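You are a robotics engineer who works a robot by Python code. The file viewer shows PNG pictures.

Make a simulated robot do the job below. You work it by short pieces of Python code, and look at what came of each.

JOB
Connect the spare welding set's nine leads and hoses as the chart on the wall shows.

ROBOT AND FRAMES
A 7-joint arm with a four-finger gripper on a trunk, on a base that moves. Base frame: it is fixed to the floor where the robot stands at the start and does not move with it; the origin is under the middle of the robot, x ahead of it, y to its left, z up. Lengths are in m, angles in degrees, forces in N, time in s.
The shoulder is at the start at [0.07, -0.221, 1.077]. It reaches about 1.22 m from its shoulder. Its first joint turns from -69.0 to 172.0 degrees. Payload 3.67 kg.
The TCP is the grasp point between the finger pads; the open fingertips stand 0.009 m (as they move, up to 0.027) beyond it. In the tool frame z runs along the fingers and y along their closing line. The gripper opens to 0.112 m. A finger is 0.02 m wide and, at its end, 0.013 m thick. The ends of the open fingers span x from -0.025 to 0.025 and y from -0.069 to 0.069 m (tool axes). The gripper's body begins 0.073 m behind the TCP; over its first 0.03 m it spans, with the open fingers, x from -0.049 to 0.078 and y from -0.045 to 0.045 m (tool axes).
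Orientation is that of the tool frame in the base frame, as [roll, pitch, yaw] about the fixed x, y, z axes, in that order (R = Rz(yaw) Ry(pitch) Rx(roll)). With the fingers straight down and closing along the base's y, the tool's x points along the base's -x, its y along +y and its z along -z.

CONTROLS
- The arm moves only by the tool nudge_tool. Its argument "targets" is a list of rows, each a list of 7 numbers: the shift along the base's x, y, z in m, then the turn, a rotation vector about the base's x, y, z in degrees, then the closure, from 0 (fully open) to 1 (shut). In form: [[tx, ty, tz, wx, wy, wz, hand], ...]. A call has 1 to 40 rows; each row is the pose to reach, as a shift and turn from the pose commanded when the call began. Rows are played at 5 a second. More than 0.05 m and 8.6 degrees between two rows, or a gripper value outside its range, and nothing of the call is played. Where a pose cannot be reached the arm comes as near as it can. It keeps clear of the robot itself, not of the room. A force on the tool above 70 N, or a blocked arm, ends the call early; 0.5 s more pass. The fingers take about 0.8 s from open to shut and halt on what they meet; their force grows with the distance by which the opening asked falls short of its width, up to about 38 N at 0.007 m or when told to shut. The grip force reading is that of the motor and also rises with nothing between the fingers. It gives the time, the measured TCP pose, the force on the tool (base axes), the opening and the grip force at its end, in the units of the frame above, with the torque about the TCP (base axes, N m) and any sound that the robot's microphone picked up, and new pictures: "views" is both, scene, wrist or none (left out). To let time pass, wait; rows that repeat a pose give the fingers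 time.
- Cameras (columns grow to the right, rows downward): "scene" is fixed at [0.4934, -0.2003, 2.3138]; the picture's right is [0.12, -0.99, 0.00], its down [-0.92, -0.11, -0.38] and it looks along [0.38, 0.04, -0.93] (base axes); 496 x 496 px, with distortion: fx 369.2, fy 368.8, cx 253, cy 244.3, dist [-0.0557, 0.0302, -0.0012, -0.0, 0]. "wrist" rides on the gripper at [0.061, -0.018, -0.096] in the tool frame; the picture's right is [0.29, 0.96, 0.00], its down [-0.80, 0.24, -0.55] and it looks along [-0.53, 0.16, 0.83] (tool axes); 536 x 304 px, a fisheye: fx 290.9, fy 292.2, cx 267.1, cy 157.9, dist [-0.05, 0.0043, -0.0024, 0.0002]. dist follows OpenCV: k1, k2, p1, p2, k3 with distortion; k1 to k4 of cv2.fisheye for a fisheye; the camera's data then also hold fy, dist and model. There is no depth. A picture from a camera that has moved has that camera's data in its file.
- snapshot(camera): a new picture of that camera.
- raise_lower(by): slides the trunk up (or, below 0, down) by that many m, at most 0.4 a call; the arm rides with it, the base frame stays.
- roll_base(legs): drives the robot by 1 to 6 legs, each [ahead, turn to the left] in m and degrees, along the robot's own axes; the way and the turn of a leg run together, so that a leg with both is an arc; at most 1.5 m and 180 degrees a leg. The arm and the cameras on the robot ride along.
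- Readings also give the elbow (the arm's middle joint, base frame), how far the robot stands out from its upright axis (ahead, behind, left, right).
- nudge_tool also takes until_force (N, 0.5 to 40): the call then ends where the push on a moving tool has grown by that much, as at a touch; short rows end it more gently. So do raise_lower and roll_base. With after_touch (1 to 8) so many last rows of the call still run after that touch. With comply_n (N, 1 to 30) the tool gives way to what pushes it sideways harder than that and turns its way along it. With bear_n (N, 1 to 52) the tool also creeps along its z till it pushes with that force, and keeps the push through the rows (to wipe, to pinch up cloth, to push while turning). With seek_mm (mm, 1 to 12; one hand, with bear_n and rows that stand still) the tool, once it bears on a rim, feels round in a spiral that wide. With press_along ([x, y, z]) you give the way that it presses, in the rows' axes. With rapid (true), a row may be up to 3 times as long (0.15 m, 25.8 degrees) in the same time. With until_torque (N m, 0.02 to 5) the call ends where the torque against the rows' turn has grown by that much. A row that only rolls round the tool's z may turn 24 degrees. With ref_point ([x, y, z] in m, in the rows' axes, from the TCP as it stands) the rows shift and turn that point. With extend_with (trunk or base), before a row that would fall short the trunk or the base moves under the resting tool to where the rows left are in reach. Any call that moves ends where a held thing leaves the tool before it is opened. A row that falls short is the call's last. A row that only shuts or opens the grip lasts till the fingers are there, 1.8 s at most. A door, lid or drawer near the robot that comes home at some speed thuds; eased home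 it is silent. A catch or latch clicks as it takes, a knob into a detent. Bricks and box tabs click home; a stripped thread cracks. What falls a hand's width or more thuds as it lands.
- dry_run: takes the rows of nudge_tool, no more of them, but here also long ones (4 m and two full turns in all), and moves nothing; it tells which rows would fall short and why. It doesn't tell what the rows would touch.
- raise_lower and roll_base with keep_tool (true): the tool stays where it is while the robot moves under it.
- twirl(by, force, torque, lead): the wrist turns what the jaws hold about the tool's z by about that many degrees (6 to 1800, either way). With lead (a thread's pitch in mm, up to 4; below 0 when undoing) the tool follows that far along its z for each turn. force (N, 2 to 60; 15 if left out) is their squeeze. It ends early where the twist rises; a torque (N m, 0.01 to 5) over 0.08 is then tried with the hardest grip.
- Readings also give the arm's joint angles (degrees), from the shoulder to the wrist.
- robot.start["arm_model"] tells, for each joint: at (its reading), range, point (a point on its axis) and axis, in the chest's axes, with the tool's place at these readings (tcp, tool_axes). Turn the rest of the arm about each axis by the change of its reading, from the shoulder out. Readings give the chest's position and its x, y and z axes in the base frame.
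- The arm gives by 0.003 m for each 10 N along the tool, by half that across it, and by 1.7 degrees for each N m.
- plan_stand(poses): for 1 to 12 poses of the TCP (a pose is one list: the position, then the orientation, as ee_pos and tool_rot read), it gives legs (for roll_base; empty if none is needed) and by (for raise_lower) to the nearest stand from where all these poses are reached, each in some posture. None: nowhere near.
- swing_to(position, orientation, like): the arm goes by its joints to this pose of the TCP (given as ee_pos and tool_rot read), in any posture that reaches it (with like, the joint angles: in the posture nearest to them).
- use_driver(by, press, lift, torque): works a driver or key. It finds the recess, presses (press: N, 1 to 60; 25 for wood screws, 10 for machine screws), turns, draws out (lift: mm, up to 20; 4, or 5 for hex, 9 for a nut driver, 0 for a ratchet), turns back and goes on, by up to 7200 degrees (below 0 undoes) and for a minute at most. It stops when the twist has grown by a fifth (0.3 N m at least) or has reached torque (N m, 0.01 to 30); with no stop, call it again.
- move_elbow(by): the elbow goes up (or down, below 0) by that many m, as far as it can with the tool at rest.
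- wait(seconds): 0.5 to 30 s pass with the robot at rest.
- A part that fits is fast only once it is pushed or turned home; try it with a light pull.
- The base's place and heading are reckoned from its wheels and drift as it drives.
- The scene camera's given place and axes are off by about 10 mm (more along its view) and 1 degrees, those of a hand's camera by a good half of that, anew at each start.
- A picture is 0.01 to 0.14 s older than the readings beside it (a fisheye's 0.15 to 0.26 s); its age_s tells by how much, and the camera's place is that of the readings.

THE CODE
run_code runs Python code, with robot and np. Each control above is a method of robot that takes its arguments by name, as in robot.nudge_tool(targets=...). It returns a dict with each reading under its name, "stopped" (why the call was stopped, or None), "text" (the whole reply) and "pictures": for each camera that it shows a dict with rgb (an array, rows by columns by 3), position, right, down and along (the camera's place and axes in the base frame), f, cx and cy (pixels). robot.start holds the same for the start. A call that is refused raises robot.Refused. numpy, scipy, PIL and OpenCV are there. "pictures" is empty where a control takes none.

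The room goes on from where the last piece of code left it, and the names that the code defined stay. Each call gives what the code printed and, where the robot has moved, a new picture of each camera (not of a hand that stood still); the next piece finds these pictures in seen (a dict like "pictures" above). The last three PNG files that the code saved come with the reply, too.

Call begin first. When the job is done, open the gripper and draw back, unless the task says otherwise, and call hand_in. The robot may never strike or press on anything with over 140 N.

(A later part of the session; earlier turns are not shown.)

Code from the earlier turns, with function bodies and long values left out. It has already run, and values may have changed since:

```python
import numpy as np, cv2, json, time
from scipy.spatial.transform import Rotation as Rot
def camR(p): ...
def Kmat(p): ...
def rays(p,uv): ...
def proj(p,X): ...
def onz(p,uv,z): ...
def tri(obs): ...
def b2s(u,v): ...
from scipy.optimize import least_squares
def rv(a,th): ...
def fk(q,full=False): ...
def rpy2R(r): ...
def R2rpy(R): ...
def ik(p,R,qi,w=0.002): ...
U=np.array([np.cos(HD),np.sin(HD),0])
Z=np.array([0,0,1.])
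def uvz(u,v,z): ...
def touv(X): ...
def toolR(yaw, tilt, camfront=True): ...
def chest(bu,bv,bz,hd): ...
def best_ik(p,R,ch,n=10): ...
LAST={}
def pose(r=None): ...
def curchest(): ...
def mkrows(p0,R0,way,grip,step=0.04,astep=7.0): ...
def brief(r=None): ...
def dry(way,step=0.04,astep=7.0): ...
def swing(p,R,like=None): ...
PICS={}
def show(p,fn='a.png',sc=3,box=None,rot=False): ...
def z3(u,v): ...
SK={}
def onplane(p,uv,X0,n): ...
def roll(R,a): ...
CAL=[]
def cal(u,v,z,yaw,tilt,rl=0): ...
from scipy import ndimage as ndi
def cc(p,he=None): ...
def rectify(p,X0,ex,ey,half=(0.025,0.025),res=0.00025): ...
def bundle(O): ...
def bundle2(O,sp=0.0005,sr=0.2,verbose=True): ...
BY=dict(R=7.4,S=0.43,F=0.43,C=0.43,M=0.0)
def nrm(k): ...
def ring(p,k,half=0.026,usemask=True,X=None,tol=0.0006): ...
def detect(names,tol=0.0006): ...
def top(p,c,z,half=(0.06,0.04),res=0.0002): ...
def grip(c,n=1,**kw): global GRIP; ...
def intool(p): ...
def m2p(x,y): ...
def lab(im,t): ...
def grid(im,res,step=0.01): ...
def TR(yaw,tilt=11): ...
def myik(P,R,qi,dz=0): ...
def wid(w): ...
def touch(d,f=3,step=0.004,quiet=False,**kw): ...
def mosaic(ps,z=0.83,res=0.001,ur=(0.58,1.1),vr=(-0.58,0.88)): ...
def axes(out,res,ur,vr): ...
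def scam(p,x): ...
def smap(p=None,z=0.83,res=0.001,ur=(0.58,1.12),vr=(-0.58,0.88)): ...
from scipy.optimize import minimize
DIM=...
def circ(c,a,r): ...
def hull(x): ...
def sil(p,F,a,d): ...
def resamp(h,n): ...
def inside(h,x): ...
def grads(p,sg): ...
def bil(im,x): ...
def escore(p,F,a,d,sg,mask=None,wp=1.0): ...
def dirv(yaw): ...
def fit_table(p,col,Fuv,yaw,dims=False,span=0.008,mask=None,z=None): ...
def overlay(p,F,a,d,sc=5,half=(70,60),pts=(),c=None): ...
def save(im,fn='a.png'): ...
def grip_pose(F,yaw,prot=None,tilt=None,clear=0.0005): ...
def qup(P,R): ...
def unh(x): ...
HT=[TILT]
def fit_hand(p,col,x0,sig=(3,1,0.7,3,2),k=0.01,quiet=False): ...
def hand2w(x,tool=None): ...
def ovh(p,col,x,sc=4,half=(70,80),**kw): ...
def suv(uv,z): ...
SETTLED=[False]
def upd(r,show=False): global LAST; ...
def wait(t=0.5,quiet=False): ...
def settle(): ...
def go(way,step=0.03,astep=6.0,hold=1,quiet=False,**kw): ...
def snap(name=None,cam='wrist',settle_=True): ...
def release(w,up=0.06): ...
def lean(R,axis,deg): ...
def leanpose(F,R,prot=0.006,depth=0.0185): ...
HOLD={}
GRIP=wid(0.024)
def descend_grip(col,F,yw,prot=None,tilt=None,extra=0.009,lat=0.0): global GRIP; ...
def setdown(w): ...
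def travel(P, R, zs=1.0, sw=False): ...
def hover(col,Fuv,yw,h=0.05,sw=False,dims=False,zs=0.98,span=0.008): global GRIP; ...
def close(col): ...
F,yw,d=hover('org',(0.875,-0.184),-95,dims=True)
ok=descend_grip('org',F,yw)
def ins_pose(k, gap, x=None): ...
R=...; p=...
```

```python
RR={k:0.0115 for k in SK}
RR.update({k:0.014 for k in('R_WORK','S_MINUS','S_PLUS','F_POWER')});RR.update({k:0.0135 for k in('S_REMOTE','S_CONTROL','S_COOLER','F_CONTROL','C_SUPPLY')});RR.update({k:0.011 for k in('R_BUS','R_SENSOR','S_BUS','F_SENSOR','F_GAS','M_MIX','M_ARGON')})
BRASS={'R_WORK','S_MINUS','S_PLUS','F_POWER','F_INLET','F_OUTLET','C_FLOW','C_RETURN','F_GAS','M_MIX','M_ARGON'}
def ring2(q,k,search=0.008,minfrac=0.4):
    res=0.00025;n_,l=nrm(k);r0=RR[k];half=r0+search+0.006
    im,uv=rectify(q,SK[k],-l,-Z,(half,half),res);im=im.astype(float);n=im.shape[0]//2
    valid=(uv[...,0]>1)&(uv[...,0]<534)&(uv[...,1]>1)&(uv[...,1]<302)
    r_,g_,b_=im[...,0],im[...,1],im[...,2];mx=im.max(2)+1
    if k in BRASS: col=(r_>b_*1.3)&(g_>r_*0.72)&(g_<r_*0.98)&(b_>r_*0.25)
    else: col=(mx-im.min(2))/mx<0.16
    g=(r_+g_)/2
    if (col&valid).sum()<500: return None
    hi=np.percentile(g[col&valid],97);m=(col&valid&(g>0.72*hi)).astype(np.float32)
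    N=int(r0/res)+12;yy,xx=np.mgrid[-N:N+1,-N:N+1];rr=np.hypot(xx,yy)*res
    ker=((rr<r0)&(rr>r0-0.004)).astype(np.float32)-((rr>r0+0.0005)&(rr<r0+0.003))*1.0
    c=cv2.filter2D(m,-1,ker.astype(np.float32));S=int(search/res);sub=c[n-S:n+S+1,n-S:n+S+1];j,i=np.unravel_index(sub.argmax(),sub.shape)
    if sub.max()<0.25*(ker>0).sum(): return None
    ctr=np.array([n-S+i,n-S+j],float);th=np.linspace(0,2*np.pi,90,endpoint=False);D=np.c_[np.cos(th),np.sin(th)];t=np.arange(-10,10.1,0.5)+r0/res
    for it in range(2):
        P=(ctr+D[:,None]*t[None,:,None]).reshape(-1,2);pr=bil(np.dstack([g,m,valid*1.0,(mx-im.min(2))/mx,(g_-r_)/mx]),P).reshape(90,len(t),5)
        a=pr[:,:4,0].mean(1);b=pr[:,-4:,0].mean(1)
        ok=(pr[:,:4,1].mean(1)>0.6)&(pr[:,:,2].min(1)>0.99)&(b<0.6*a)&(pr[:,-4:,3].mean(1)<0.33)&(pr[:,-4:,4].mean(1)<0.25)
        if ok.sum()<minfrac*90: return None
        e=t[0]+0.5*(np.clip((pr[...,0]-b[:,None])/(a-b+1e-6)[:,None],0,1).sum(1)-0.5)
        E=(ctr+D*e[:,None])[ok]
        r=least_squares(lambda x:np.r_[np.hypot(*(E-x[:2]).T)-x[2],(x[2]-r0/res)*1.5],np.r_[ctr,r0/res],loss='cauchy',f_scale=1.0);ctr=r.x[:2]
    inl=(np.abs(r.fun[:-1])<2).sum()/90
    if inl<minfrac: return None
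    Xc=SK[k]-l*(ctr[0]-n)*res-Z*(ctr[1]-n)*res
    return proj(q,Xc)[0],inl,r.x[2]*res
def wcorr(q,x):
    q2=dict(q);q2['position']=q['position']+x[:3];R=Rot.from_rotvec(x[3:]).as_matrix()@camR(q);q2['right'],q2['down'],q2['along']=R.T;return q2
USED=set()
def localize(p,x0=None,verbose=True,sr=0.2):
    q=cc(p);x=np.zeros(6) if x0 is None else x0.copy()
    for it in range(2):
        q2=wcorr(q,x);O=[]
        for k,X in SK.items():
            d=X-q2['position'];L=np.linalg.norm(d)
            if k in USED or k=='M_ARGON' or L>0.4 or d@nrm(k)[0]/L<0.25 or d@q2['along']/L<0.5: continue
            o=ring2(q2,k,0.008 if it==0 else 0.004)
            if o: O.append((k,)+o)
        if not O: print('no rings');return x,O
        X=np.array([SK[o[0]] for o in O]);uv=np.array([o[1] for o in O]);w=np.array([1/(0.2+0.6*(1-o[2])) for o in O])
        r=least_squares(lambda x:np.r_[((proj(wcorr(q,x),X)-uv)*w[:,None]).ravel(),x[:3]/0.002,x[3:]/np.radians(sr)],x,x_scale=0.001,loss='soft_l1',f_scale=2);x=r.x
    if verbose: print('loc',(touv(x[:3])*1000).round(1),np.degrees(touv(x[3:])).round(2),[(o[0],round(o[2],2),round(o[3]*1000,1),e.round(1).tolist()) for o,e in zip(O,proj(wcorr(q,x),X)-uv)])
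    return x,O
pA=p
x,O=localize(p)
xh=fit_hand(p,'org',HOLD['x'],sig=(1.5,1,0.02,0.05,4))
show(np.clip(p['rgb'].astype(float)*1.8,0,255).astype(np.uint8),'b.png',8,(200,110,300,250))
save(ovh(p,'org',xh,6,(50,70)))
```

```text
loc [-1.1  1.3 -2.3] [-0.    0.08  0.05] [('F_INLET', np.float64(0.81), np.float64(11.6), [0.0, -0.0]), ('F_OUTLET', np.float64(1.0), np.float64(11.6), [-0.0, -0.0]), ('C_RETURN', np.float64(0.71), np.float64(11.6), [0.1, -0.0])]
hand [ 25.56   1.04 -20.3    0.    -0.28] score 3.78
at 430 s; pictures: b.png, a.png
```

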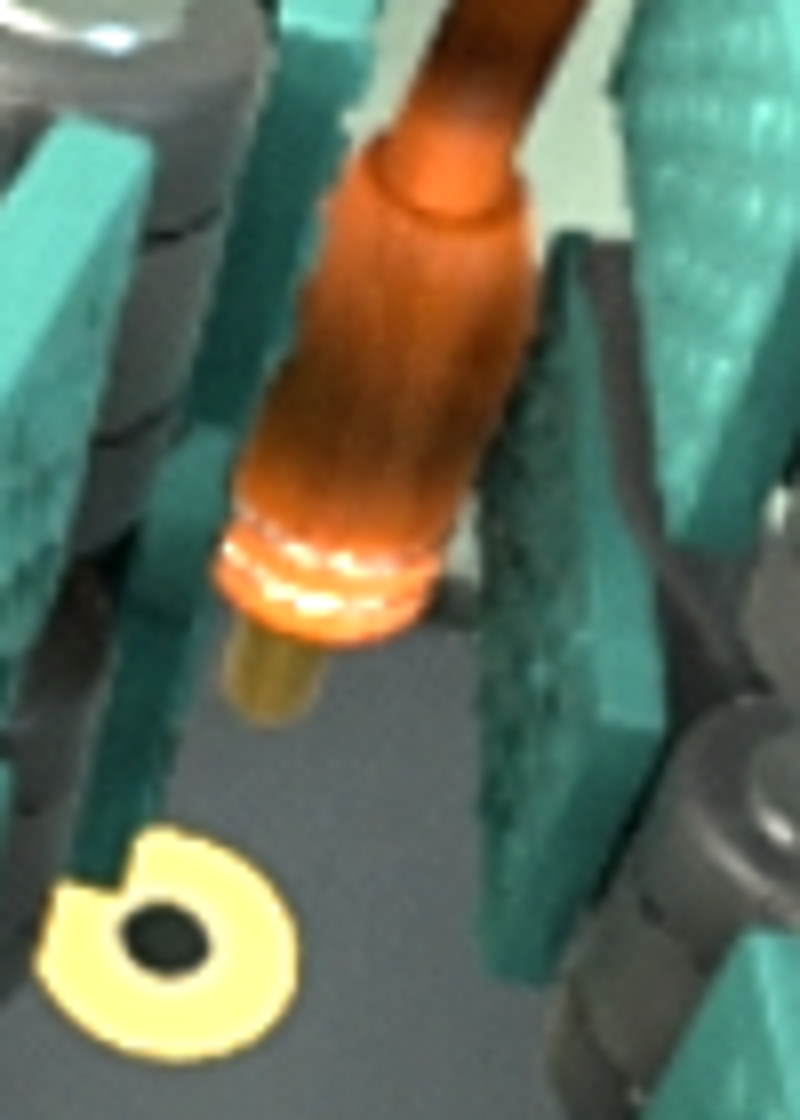

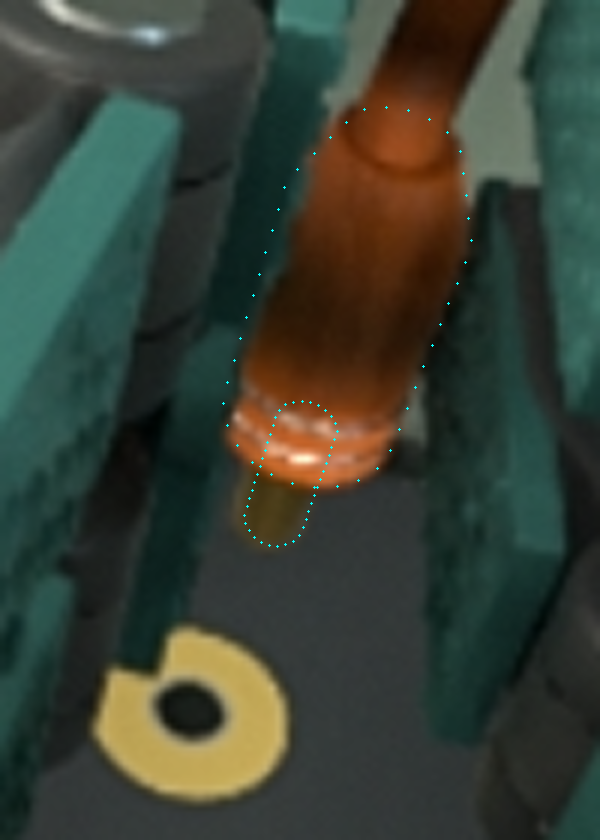

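```python
def occl(p):
    q=intool(p);m=np.zeros((304,536),np.uint8);y=-p['w']/2
    for xs in((0.005,0.025),(-0.025,-0.005)):
        P=np.array([[x,yy,z] for x in xs for yy in(y+0.0006,y-0.013) for z in np.linspace(-0.024,0.012 if xs[0]>0 else 0.01,5)])
        cv2.fillConvexPoly(m,np.round(hull(proj(q,P))).astype(np.int32),1)
    return cv2.dilate(m,np.ones((3,3),np.uint8)).astype(float)
def grads(p,sg):
    k=('gr',sg)
    if k not in p:
        im=np.log(p['rgb'].astype(np.float32)+25)*110
        y=im.mean(2,keepdims=True);im=np.concatenate([y*0.7,(im-y)*1.3],2)
        p[k]=(ndi.gaussian_filter(im,(sg,sg,0),order=(0,1,0))*sg,ndi.gaussian_filter(im,(sg,sg,0),order=(1,0,0))*sg)
    return p[k]
def fit_hand(p,col,x0,sig=(1.5,1,0.02,3,4),k=0.01,quiet=False):
    q=intool(p);d=DIM[col];x0=np.array(x0,float);sig=np.array(sig);m=occl(p) if p['w']<0.027 else None
    f=lambda x,sg:-escore(q,*unh(x),d,sg,m,wp=2.5)+k*(((x-x0)/sig)**2).sum()
    res=[]
    for st in ([0,0,0,0,0],[1.2,0,0,0,0],[-1.2,0,0,0,0],[0,0,0,0,3],[0,0,0,0,-3]):
        x=x0+st
        for sg in(1.5,0.8): r=minimize(f,x,args=(sg,),method='Nelder-Mead',options=dict(initial_simplex=np.vstack([x,x+np.diag(np.minimum(sig,[.7,.5,.5,1.5,1.5]))]),xatol=0.02,fatol=1e-4));x=r.x
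        res.append((r.fun,x))
    s_,x=min(res,key=lambda t:t[0])
    if not quiet: print('hand',x.round(2),'score %.2f'%-s_)
    return x
def bright(p,g=0.65):
    q={k:v for k,v in p.items() if not isinstance(k,tuple)};q['rgb']=(255*(p['rgb']/255.)**g).astype(np.uint8);return q
def state(k,p,x,xl):
    # plug tip and axis against the socket, using the camera located from the sockets
    q=cc(p);F,a=hand2w(x,p['tool']);Rc=Rot.from_rotvec(xl[3:]).as_matrix()
    F=Rc@(F-q['position'])+q['position']+xl[:3];a=Rc@a;n,l=nrm(k);tip=F+a*DIM[HOLD['col']][5]-SK[k]
    return np.array([tip@n,tip@l,tip[2]])*1000,np.degrees([np.arctan2(a@l,a@n),np.arcsin(a[2])])
def look(k,refit=True,fn='a.png',sig=(1.0,1,0.02,3,4)):
    p=snap();col=HOLD['col'];xl,O=localize(p,HOLD.get('xl'),verbose=False);HOLD['xl']=xl
    if refit: HOLD['x']=fit_hand(p,col,HOLD['xg'],sig=sig)
    t,an=state(k,p,HOLD['x'],xl);HOLD['st']=(t,an);HOLD['last']=p
    print('loc',(touv(xl[:3])*1000).round(1),[o[0] for o in O],'| tip(in,left,up) mm',t.round(1),'yaw,pitch',an.round(1))
    q=wcorr(cc(p),xl);im=ovh(bright(p),col,HOLD['x'],6,(50,65))
    c=proj(cc(p),hand2w(HOLD['x'],p['tool'])[0])[0];x0=int(np.clip(c[0]-50,0,436));y0=int(np.clip(c[1]-65,0,304-130))
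    for X in np.round((proj(q,circ(SK[k],nrm(k)[0],RR[k]))-[x0,y0]+0.5)*6-0.5).astype(int): cv2.circle(im,(int(X[0]),int(X[1])),1,(255,0,255),-1)
    HOLD['im']=im
    if fn: save(im,fn)
    return t,an
def correct(k,gap,ga=1.0,gp=0.5):
    t,an=HOLD['st'];n,l=nrm(k);p0,R0=pose();F,a=hand2w(HOLD['x']);tip=F+a*DIM[HOLD['col']][5]
    dR=Rot.from_rotvec(np.radians(-an[0]*ga*Z+np.clip(an[1]*gp,-2,2)*l)).as_matrix()
    P=tip+dR@(p0-tip)+(-gap-t[0]/1000)*n-t[1]/1000*l-t[2]/1000*Z
    go((P,dR@R0),step=0.008,hold=2,quiet=True)
HOLD['xg']=fit_hand(HOLD['pic'],'org',HOLD['x0'],sig=(1.0,0.7,0.02,0.05,1.0))
look('C_RETURN');im1=HOLD['im'];correct('C_RETURN',0.006);look('C_RETURN');brief();save(np.hstack([im1,HOLD['im']]))
```

```text
hand [ 25.9   -0.98 -20.3    0.    -0.69] score 4.35
hand [ 25.74   0.77 -20.3    0.78  -0.82] score 4.25
loc [-1.1  1.3 -2.3] ['F_INLET', 'F_OUTLET', 'C_RETURN'] | tip(in,left,up) mm [-31.9   1.8  -1.7] yaw,pitch [-0.2  0.5]
hand [ 23.94  -0.3  -20.3   -0.35  -0.72] score 4.33
loc [-1.3  1.3 -0.9] ['F_INLET', 'F_OUTLET', 'C_RETURN'] | tip(in,left,up) mm [-7.8  0.3  0.7] yaw,pitch [ 0.2 -0.7]
t 431.4 uvz [ 0.9991 -0.2211  0.899 ] F [-0.2 -0.4 -0.7] T [ 0.03 -0.01 -0.02] w 0.0172 37.4 q [112.9, 41.8, -10.2, 71.6, -2.3, -29.0, -31.6] stop None
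at 431 s; pictures: scene, wrist, a.png
```

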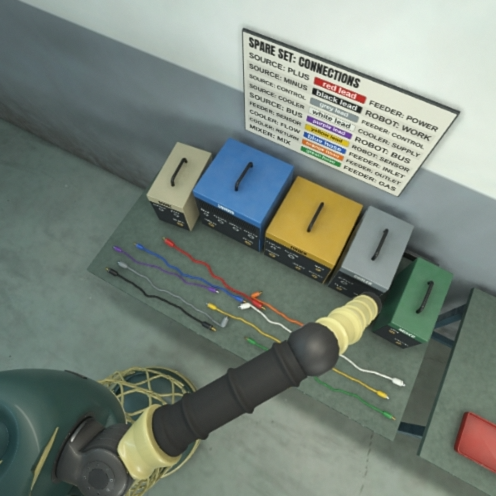

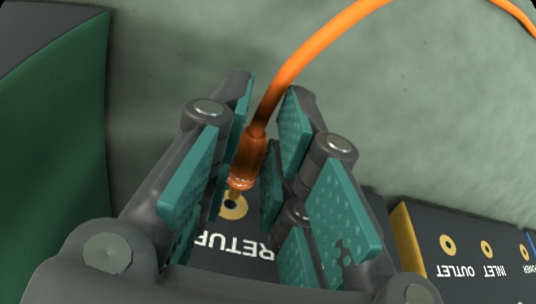

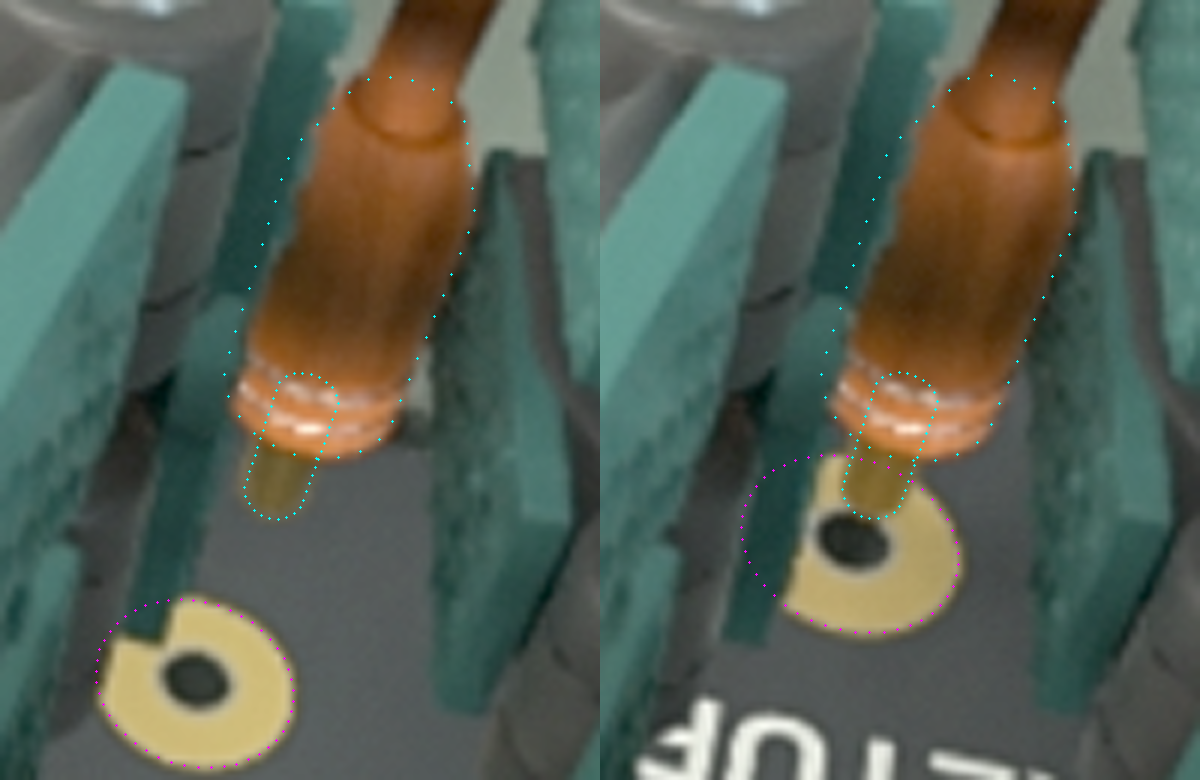

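```python
def ct(p):
    tp,tR=p['tool'];return tR.T@(p['position']-tp),tR.T@camR(p)
A=[ct(PICS[n]) for n in CAL];CTp=np.median([a[0] for a in A],0);M=np.median([a[1] for a in A],0);u_,_,vt=np.linalg.svd(M);CTR=u_@vt
print(CTp,np.std([a[0] for a in A],0),[ (ct(p_)[0]-CTp)*1000 for p_ in (HOLD['pic'],pA,HOLD['last'])])
def retool(p):
    u_,_,vt=np.linalg.svd(camR(p));tR=u_@vt@CTR.T;p['tool']=(p['position']-tR@CTp,tR);return p
def wait(t=0.5,quiet=False):
    for i in range(8):
        p0=pose()[0];r=upd(robot.wait(seconds=t));t=0.5
        if np.linalg.norm(pose()[0]-p0)<0.0004: break
    SETTLED[0]=True
    if not quiet: brief()
    return r
def snap(name=None,cam='wrist',settle_=True):
    if settle_: settle()
    r=robot.snapshot(camera=cam); p=r['pictures'][cam]; p['w']=LAST['grip_width']
    if cam=='wrist': retool(p)
    if name: PICS[name]=p
    return p
retool(HOLD['pic']);HOLD['xg']=fit_hand(HOLD['pic'],'org',HOLD['x0'],sig=(1.0,0.7,0.02,0.05,1.0))
wait();look('C_RETURN')
```

```text
[ 0.0608 -0.0178 -0.0967] [0.0008 0.0009 0.0006] [array([-0.9177, -0.3657, -0.9159]), array([-0.1757,  0.9008, -1.2775]), array([0.1563, 0.3208, 0.7521])]
hand [ 24.41  -0.43 -20.3    0.    -0.67] score 4.31
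t 431.9 uvz [ 0.9992 -0.2212  0.899 ] F [ 0.4  0.5 -0.3] T [ 0.03  0.01 -0.03] w 0.0172 37.8 q [112.9, 41.8, -10.2, 71.6, -2.3, -29.0, -31.6] stop None 
hand [ 24.67  -0.23 -20.3    0.37  -0.83] score 4.40
loc [-1.4  1.3 -0.7] ['F_INLET', 'F_OUTLET', 'C_RETURN'] | tip(in,left,up) mm [-7.2  0.4  0.4] yaw,pitch [ 0.1 -0. ]
at 432 s; pictures: scene, wrist, a.png
```

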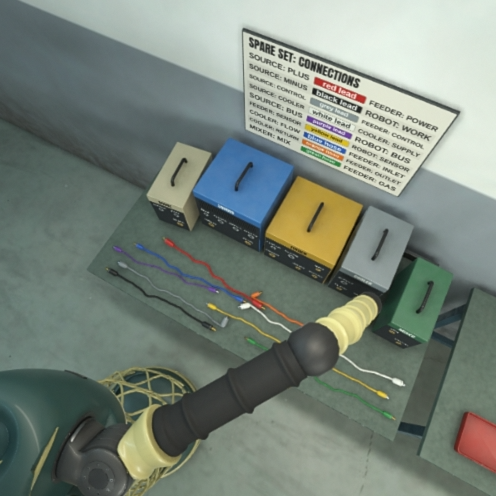

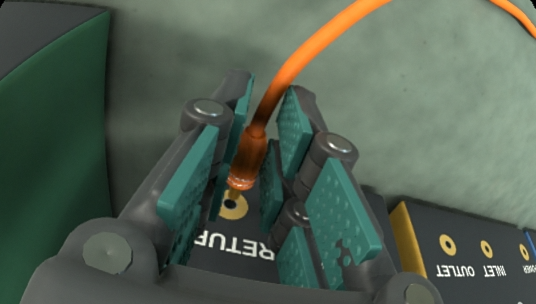

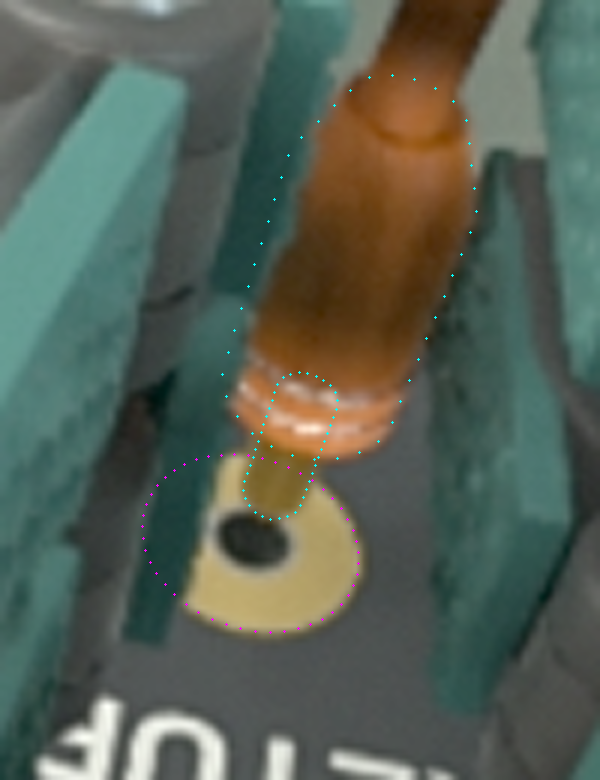

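```python
def push(k,dist,f,step=0.0015,lat=(0,0),**kw):
    settle();n,l=nrm(k);p0=pose()[0];r=touch(n*dist+l*lat[0]+Z*lat[1],f,step,quiet=True,**kw)
    print('push moved',(touv(pose()[0]-p0)*1000).round(1),'F',touv(r['force']).round(1),'T',touv(r['torque']).round(2),'w',r['grip_width'],'|',(r['stopped'] or 'no stop')[:40],[(k_,r[k_]) for k_ in r if k_ not in KEYS])
    return r
KEYS=set(LAST.keys())|{"joints allow a turn about the tool's z of"}
r=push('C_RETURN',0.024,6);wait();look('C_RETURN')
```

```text
push moved [15.1 -0.2 -1.3] F [ 2.4 -0.7  0.2] T [-0.01 -0.05 -0.04] w 0.0172 | stopped in row 12: the force on the tool [('stopped in row 12', "the force on the tool changed by as much as was asked; the commanded pose now lies on the row's line, as far along as the tool got")]
t 435.4 uvz [ 1.0143 -0.2214  0.8978] F [ 3.8  0.2 -2.7] T [0.05 0.02 0.01] w 0.0172 37.4 q [111.1, 41.3, -9.0, 68.4, -1.9, -31.4, -31.4] stop None 
hand [ 23.31  -0.19 -20.3   -8.1    0.5 ] score 4.05
loc [-1.1  0.9 -0.4] ['F_INLET', 'F_OUTLET'] | tip(in,left,up) mm [ 6.1 -0.2 -4.5] yaw,pitch [ 1.6 -9. ]
at 435 s; pictures: scene, wrist, a.png
```

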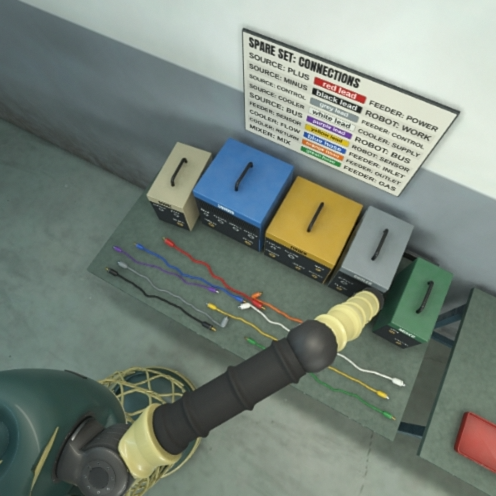

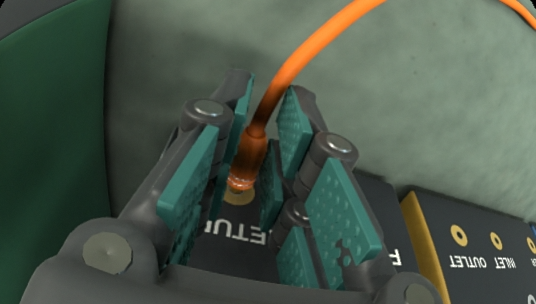

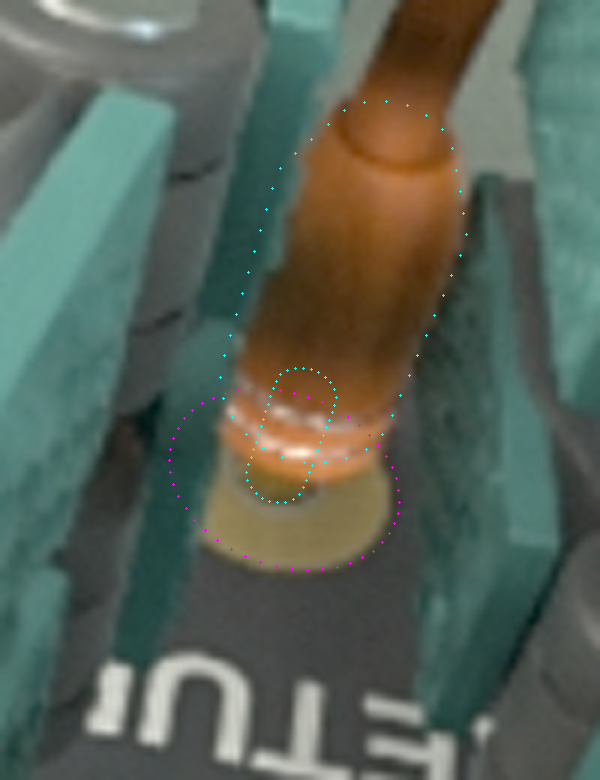

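```python
HOLD['x']=np.array([24.67,-0.23,-20.3,0.37,-0.83])
r=push('C_RETURN',0.014,20,step=0.001);print(r['text']);wait();look('C_RETURN',refit=False)
```

```text
push moved [ 7.3 -0.  -0.2] F [-11.6   0.8  -2.5] T [-0.04  0.34 -0.05] w 0.0165 | no stop [('heard', 'snap')]
time: 438.7
ee_pos: [0.8704, -0.5789, 0.8976]
tool_rot: [179.8, 6.8, 160.1]
force: [-10.5, 5.0, -2.5]
torque: [0.09, 0.33, -0.05]
grip_width: 0.0165
gripper_force: 37.0
joint angles: [109.8, 40.9, -8.4, 66.3, -1.7, -33.1, -31.1]
elbow: [0.6241, -0.3278, 1.4677]
joints allow a turn about the tool's z of: [240.0, -170.0]
trunk travel left (down, up): [-0.82, 0.02]
robot x, y, heading: [0.2912, 0.3107, -10.9]
stands out: [0.784, 0.28, 0.3, 0.831]
chest position: [0.287, 0.3108, 1.3721]
chest axes: [[0.9822, -0.1877, 0.0003], [0.1877, 0.9822, 0.0008], [-0.0004, -0.0007, 1.0]]
heard: snap
t 439.2 uvz [ 1.0218 -0.2213  0.8976] F [-11.5   1.2  -2.1] T [-0.01  0.35  0.02] w 0.0165 37.6 q [109.8, 40.8, -8.4, 66.3, -1.7, -33.1, -31.0] stop None 
loc [-1.6  0.7 -0.7] ['F_INLET', 'F_OUTLET'] | tip(in,left,up) mm [15.3 -1.1 -0. ] yaw,pitch [ 0.2 -0.9]
at 439 s; pictures: scene, wrist, a.png
```

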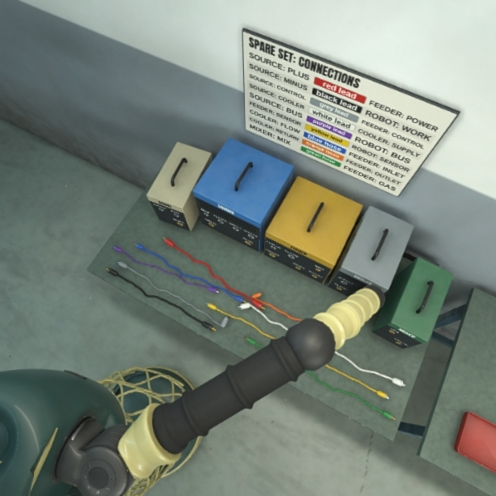

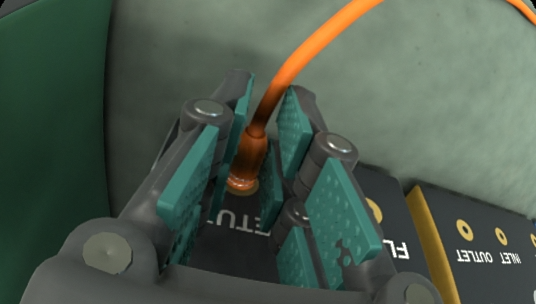

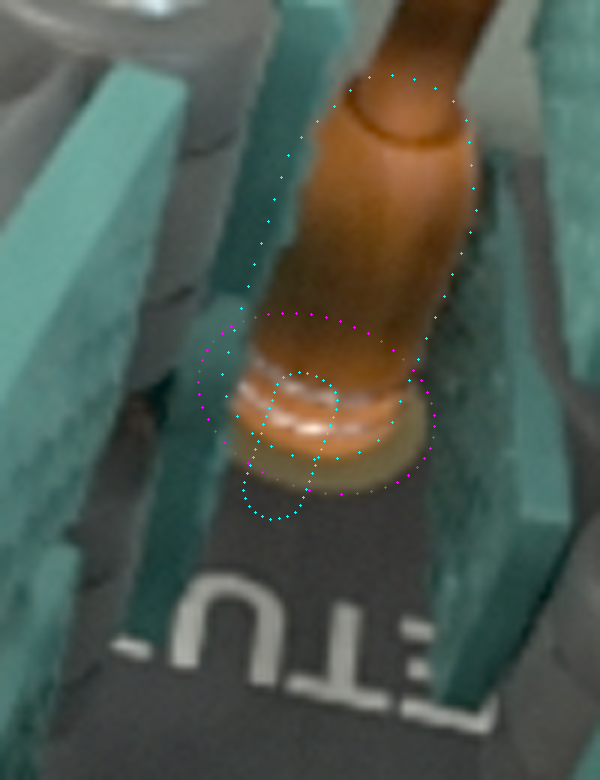

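```python
def nud(d,n=2,hold=2):
    rows=[[*(float(x) for x in np.array(d)*i/n),0,0,0,GRIP] for i in range(1,n+1)];rows+=[rows[-1]]*hold
    r=upd(robot.nudge_tool(targets=rows))
    if 'heard' in r: print('HEARD',r['heard'])
    return r
n,l=nrm('C')
for i in range(4):
    nud(-n*0.0025);wait()
look('C_RETURN',refit=False)
```

```text
t 440.6 uvz [ 1.0217 -0.2214  0.8974] F [-5.6  1.2 -2.5] T [ 0.01  0.2  -0.01] w 0.0165 37.3 q [110.1, 40.9, -8.5, 66.7, -1.7, -32.6, -31.1] stop None 
t 442.0 uvz [ 1.0216 -0.2213  0.8971] F [-1.3  0.  -2.7] T [ 0.01  0.13 -0.03] w 0.0165 37.3 q [110.2, 41.0, -8.5, 67.0, -1.8, -32.1, -31.1] stop None 
t 443.4 uvz [ 1.0217 -0.222   0.8976] F [ 5.4 -0.  -4.9] T [-0.02  0.07 -0.05] w 0.0165 37.0 q [110.5, 41.1, -8.6, 67.3, -1.8, -31.7, -31.2] stop None 
t 444.8 uvz [ 1.0217 -0.222   0.8974] F [10.7  1.2 -5. ] T [ 0.02 -0.05 -0.08] w 0.0165 37.6 q [111.0, 41.0, -8.8, 68.1, -1.8, -31.0, -31.1] stop None 
loc [-1.9  0.6 -1.2] ['F_INLET', 'F_OUTLET'] | tip(in,left,up) mm [15.6 -1.3  0.6] yaw,pitch [0.2 0.2]
at 445 s; pictures: scene, wrist, a.png
```

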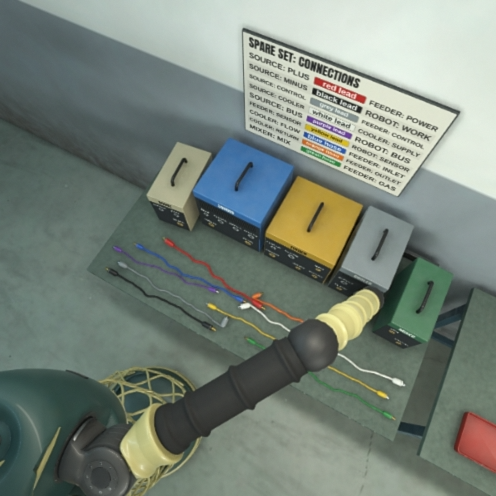

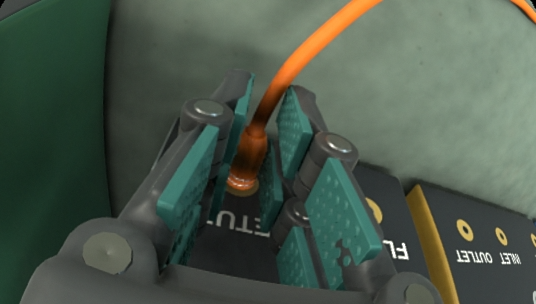

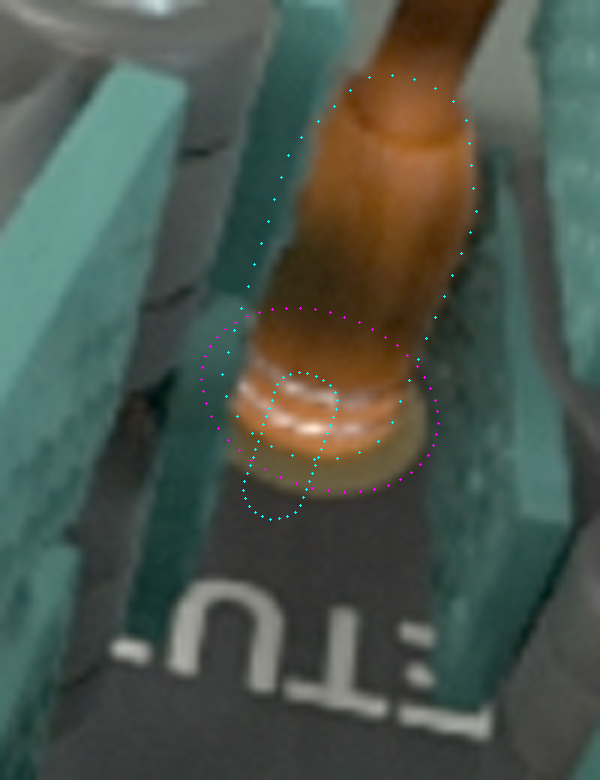

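```python
def unload(k,target=-1.0):
    n,l=nrm(k)
    for i in range(3):
        wait(0.5,True);f=np.array(LAST['force'])@n
        if abs(f-target)<2.0: break
        nud(n*(f-target)*0.00045)
def leave(k,w=None):
    n,l=nrm(k);w=w or 2*DIM[HOLD['col']][0]+0.018
    unload(k);grip(wid(w),2);wait(0.5,True);pr=snap()
    p0=pose()[0];go([(p0-n*0.006+Z*0.012,None),(p0-n*0.02+Z*0.05,None)],step=0.01,until_force=8,quiet=True)
    USED.add(k);HOLD['xl']=None
    go((p0-n*0.09+Z*0.10,None),quiet=True);brief();return snap()
def park(side=None):
    pass
p=leave('C_RETURN')
show(bright(p),'a.png',2.5)
go((uvz(0.85,-0.33,1.1),TR(0,0)))
save(smap(),'b.png')
```

```text
t 455.4 uvz [ 0.9319 -0.2224  0.9989] F [0.1 0.2 0.5] T [-0.01  0.04  0.02] w 0.0343 0.1 q [131.1, 40.7, -21.7, 87.1, -5.3, -27.3, -31.5] stop None 
t 457.9 uvz [ 0.8486 -0.33    1.0996] F [ 0.  -0.9  0.1] T [ 0.    0.02 -0.01] w 0.0343 0.0 q [144.0, 41.8, -35.7, 85.8, -8.3, -41.6, -36.0] stop None
at 458 s; pictures: scene, wrist, a.png, b.png
```

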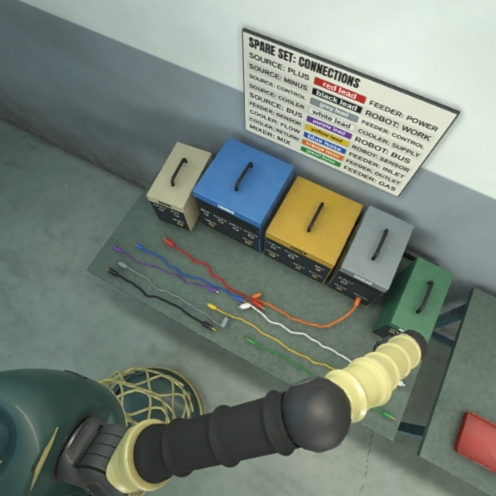

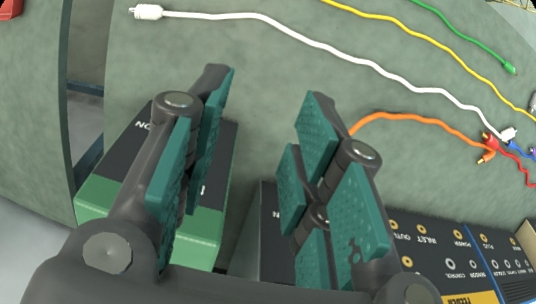

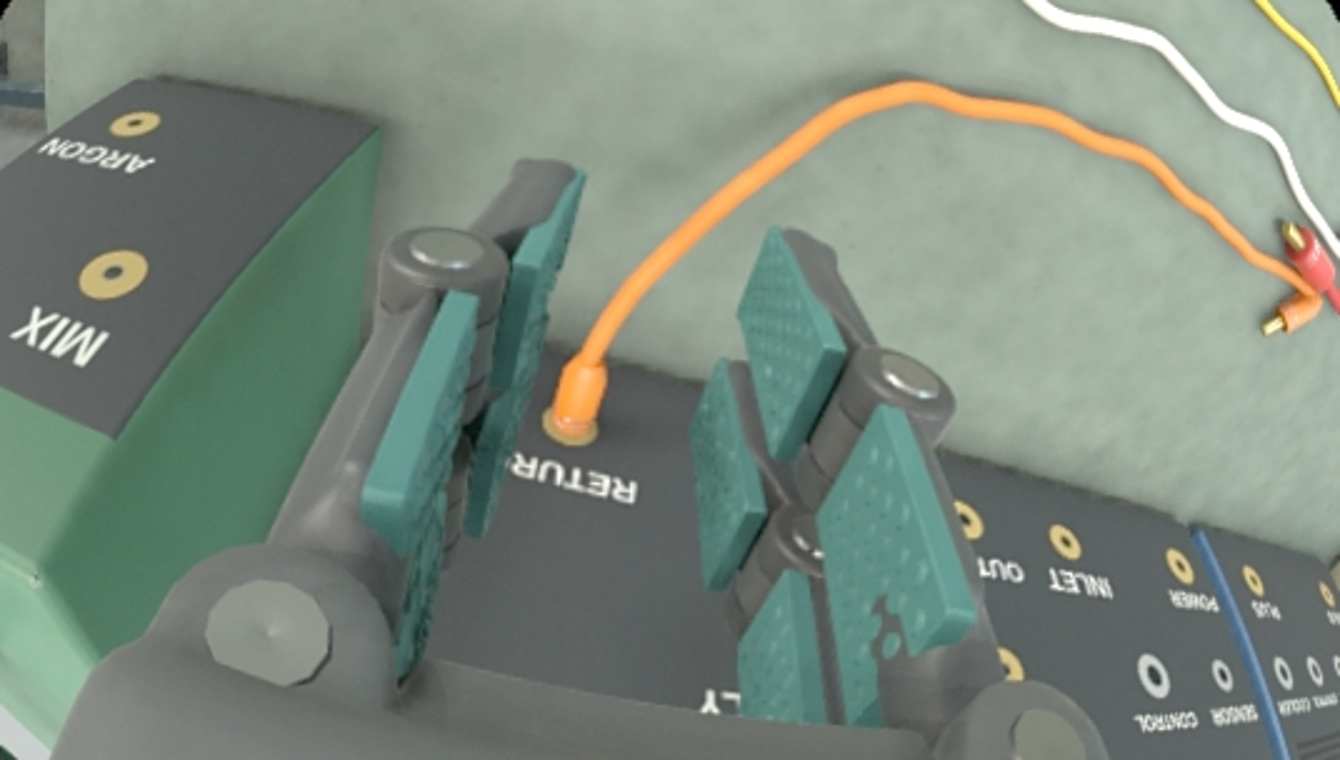

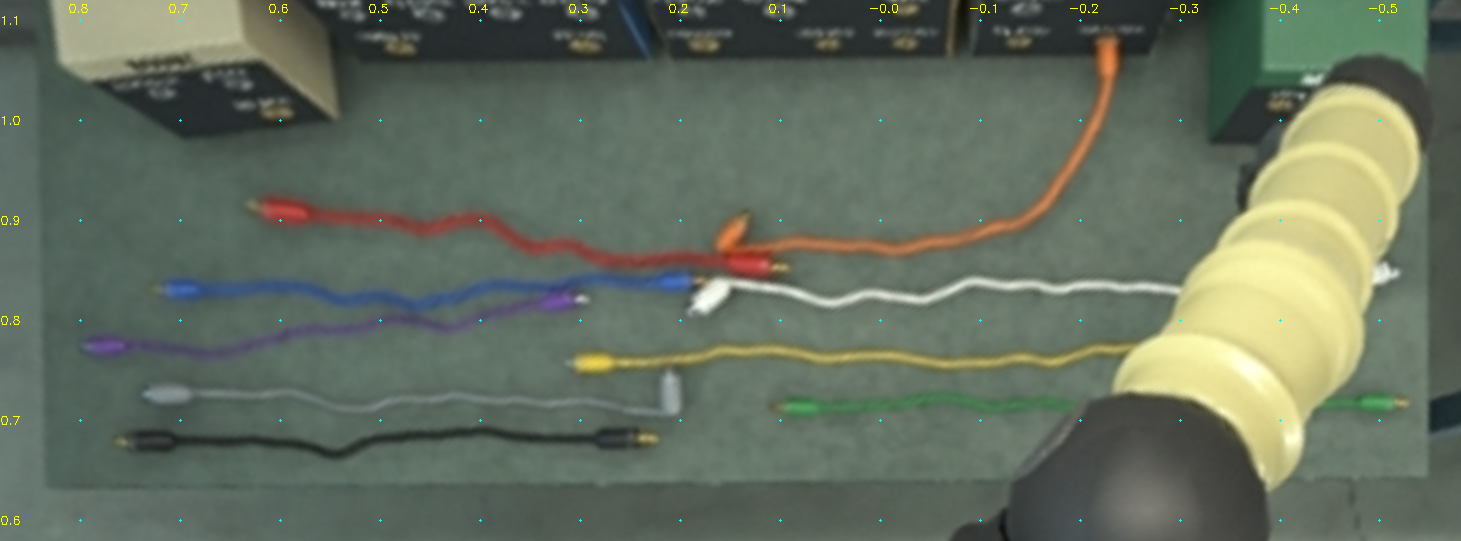

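```python
GRIP=wid(0.05)
travel(uvz(0.88,0.06,0.92),TR(90,0),zs=1.0)
p=snap();show(p,'a.png',3,(100,0,440,260))
def topv(p,c,z=0.83,half=(0.1,0.07),res=0.00025): return grid(top(p,c,z,half,res),res)
save(topv(p,(0.88,0.11),0.827),'b.png')
```

```text
t 465.1 uvz [0.8779 0.0602 0.9205] F [-0.9  0.4 -1.3] T [-0.01 -0.    0.03] w 0.0495 0.1 q [123.1, 28.1, -4.8, 105.1, -37.5, -17.5, -69.9] stop None
at 465 s; pictures: scene, wrist, a.png, b.png
```

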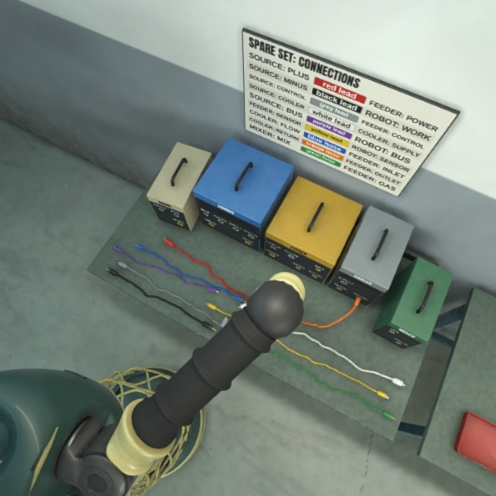

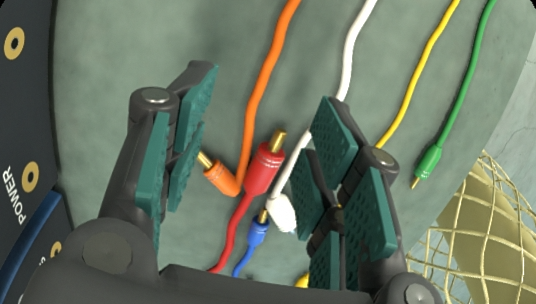

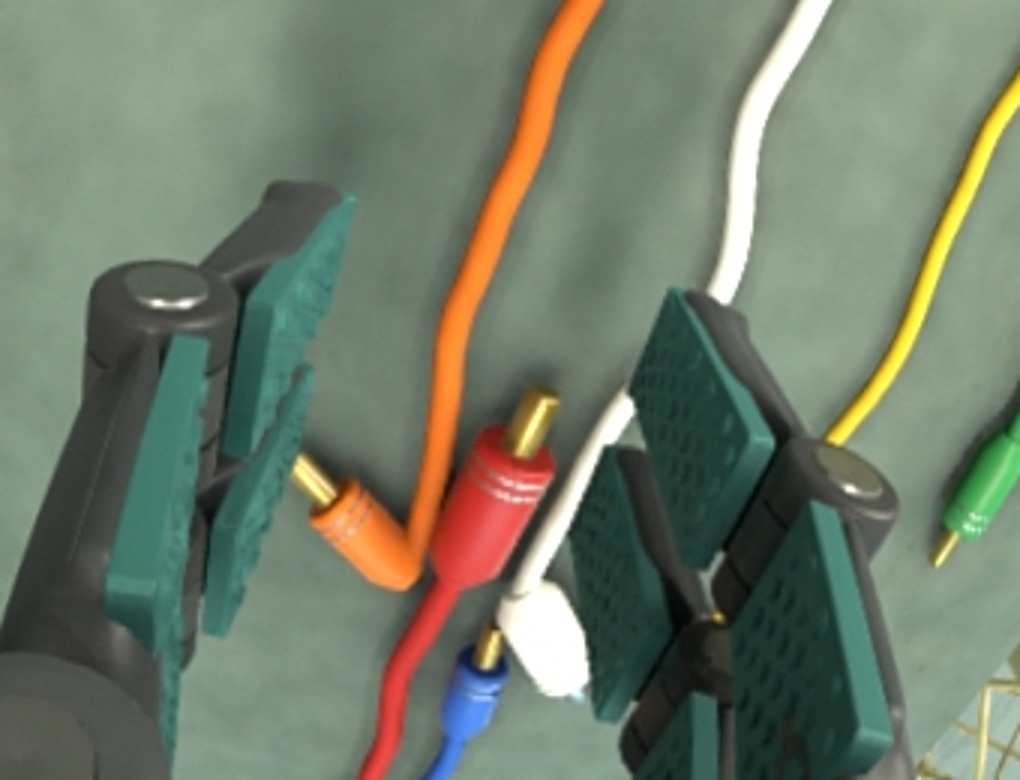

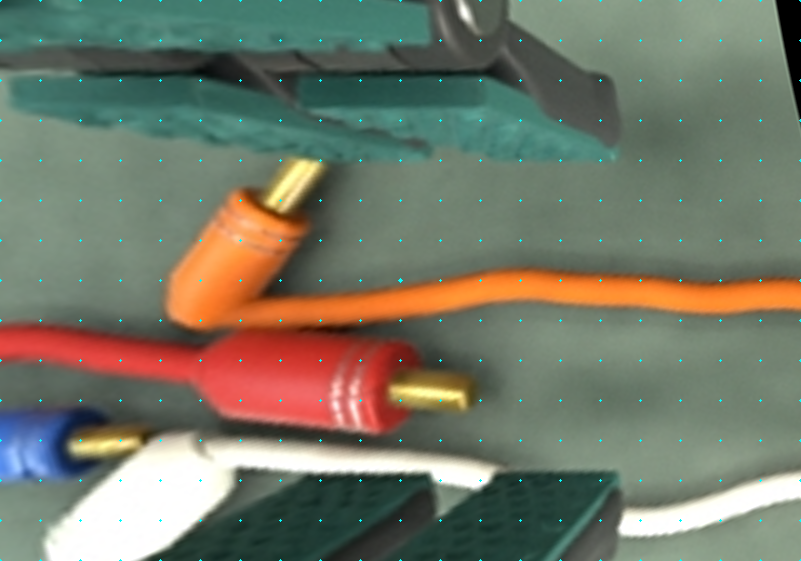

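```python
GRIP=wid(0.02)
go((uvz(0.877,0.056,0.868),TR(90,0)),step=0.015)
touch(-Z*0.024,3,0.002);grip(wid(0.011),1);grip(wid(0.003),2);wait()
go([(uvz(0.885,0.056,0.90),TR(88,0)),(uvz(0.93,0.065,0.915),TR(70,0))],step=0.01,astep=3)
pa=snap()
go([(uvz(0.925,0.05,0.893),TR(70,0)),(uvz(0.905,0.005,0.856),TR(68,0))],step=0.006,astep=3)
pb=snap()
show(np.hstack([pa['rgb'][:260,120:420],pb['rgb'][:260,120:420]]),'a.png',2.5)
```

```text
t 467.0 uvz [0.8791 0.0558 0.8662] F [-0.6 -0.2  0.1] T [ 0.01 -0.01 -0.01] w 0.0196 0.0 q [116.8, 27.6, -3.9, 101.8, -37.5, -15.0, -69.1] stop None 
t 469.8 uvz [0.8779 0.0551 0.8464] F [-0.4  0.7  2. ] T [0.03 0.02 0.01] w 0.0196 0.0 q [114.4, 27.7, -3.2, 100.4, -37.6, -14.1, -69.1] stop stopped in row 12: the force on the tool changed by as much as was asked; the commanded pose now lies on the row's line, as far along as the tool got 
t 471.8 uvz [0.878  0.0552 0.8465] F [-1.1  0.3  0.4] T [-0.01  0.06 -0.01] w 0.0071 22.4 q [114.4, 27.8, -3.2, 100.4, -37.6, -14.1, -69.1] stop None 
t 475.3 uvz [0.9297 0.0655 0.9155] F [-1.9 -0.6 -0.6] T [-0.01  0.05 -0.02] w 0.0071 23.2 q [119.8, 26.6, -3.0, 97.4, -27.8, -21.6, -58.1] stop None 
t 479.5 uvz [0.9048 0.0051 0.8567] F [-0.1 -0.6  0. ] T [-0.01  0.01  0.03] w 0.0072 23.7 q [114.9, 31.4, -4.3, 95.3, -29.3, -18.3, -60.2] stop None
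at 480 s; pictures: scene, wrist, a.png
```

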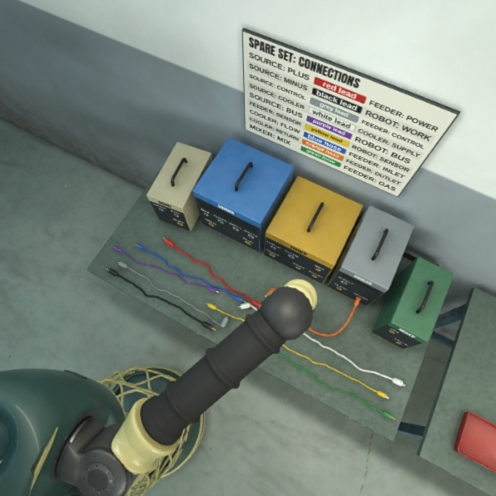

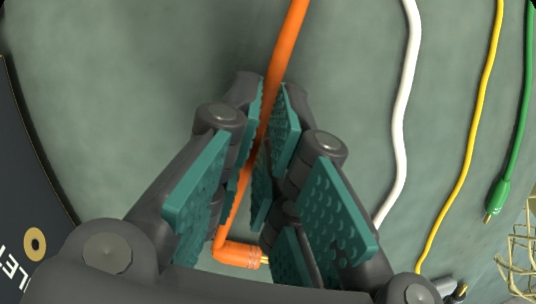

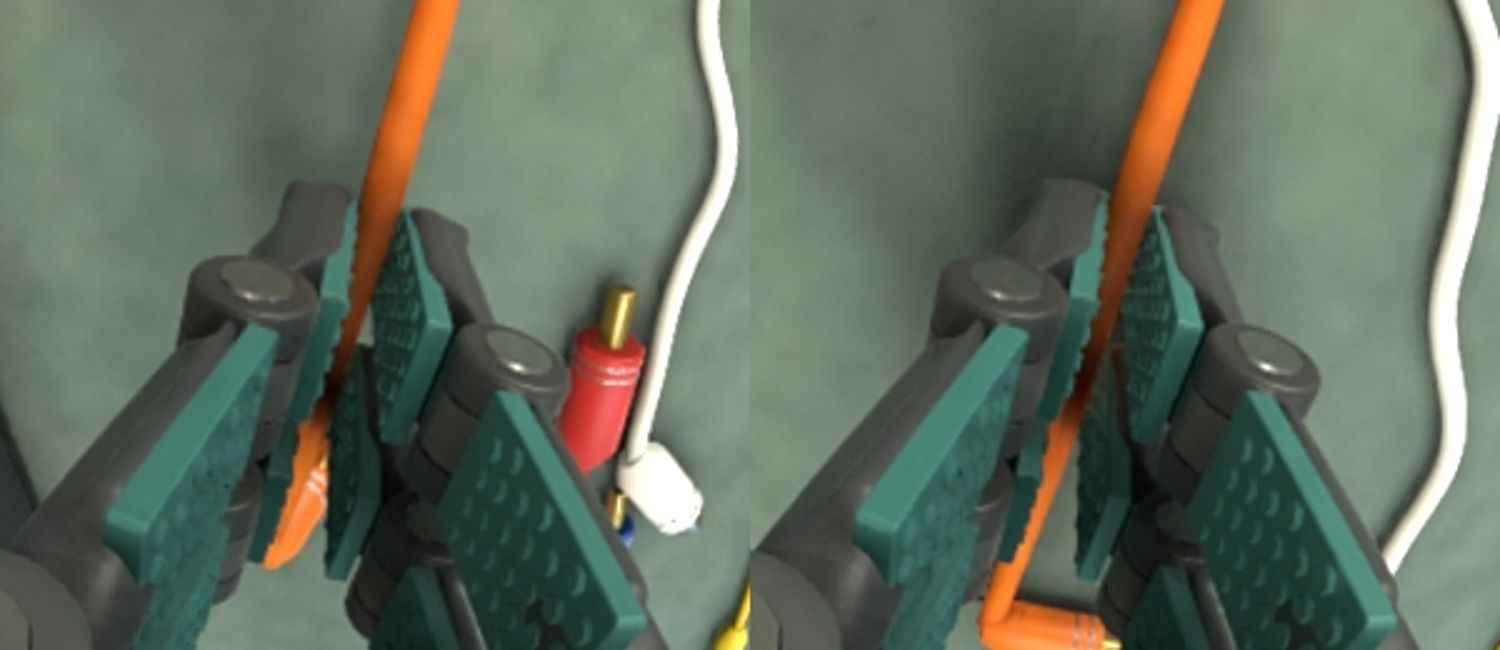

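```python
go([(uvz(0.90,-0.015,0.852),TR(76,0)),(uvz(0.895,-0.045,0.852),TR(88,0))],step=0.006,astep=3)
pb=snap();show(pb,'a.png',3,(120,40,420,304))
```

```text
t 485.7 uvz [ 0.8948 -0.0456  0.8521] F [-0.6  1.  -0.7] T [ 0.02  0.01 -0.05] w 0.0069 22.9 q [115.5, 38.6, -3.0, 94.1, -39.1, -20.5, -76.4] stop None
at 486 s; pictures: scene, wrist, a.png
```

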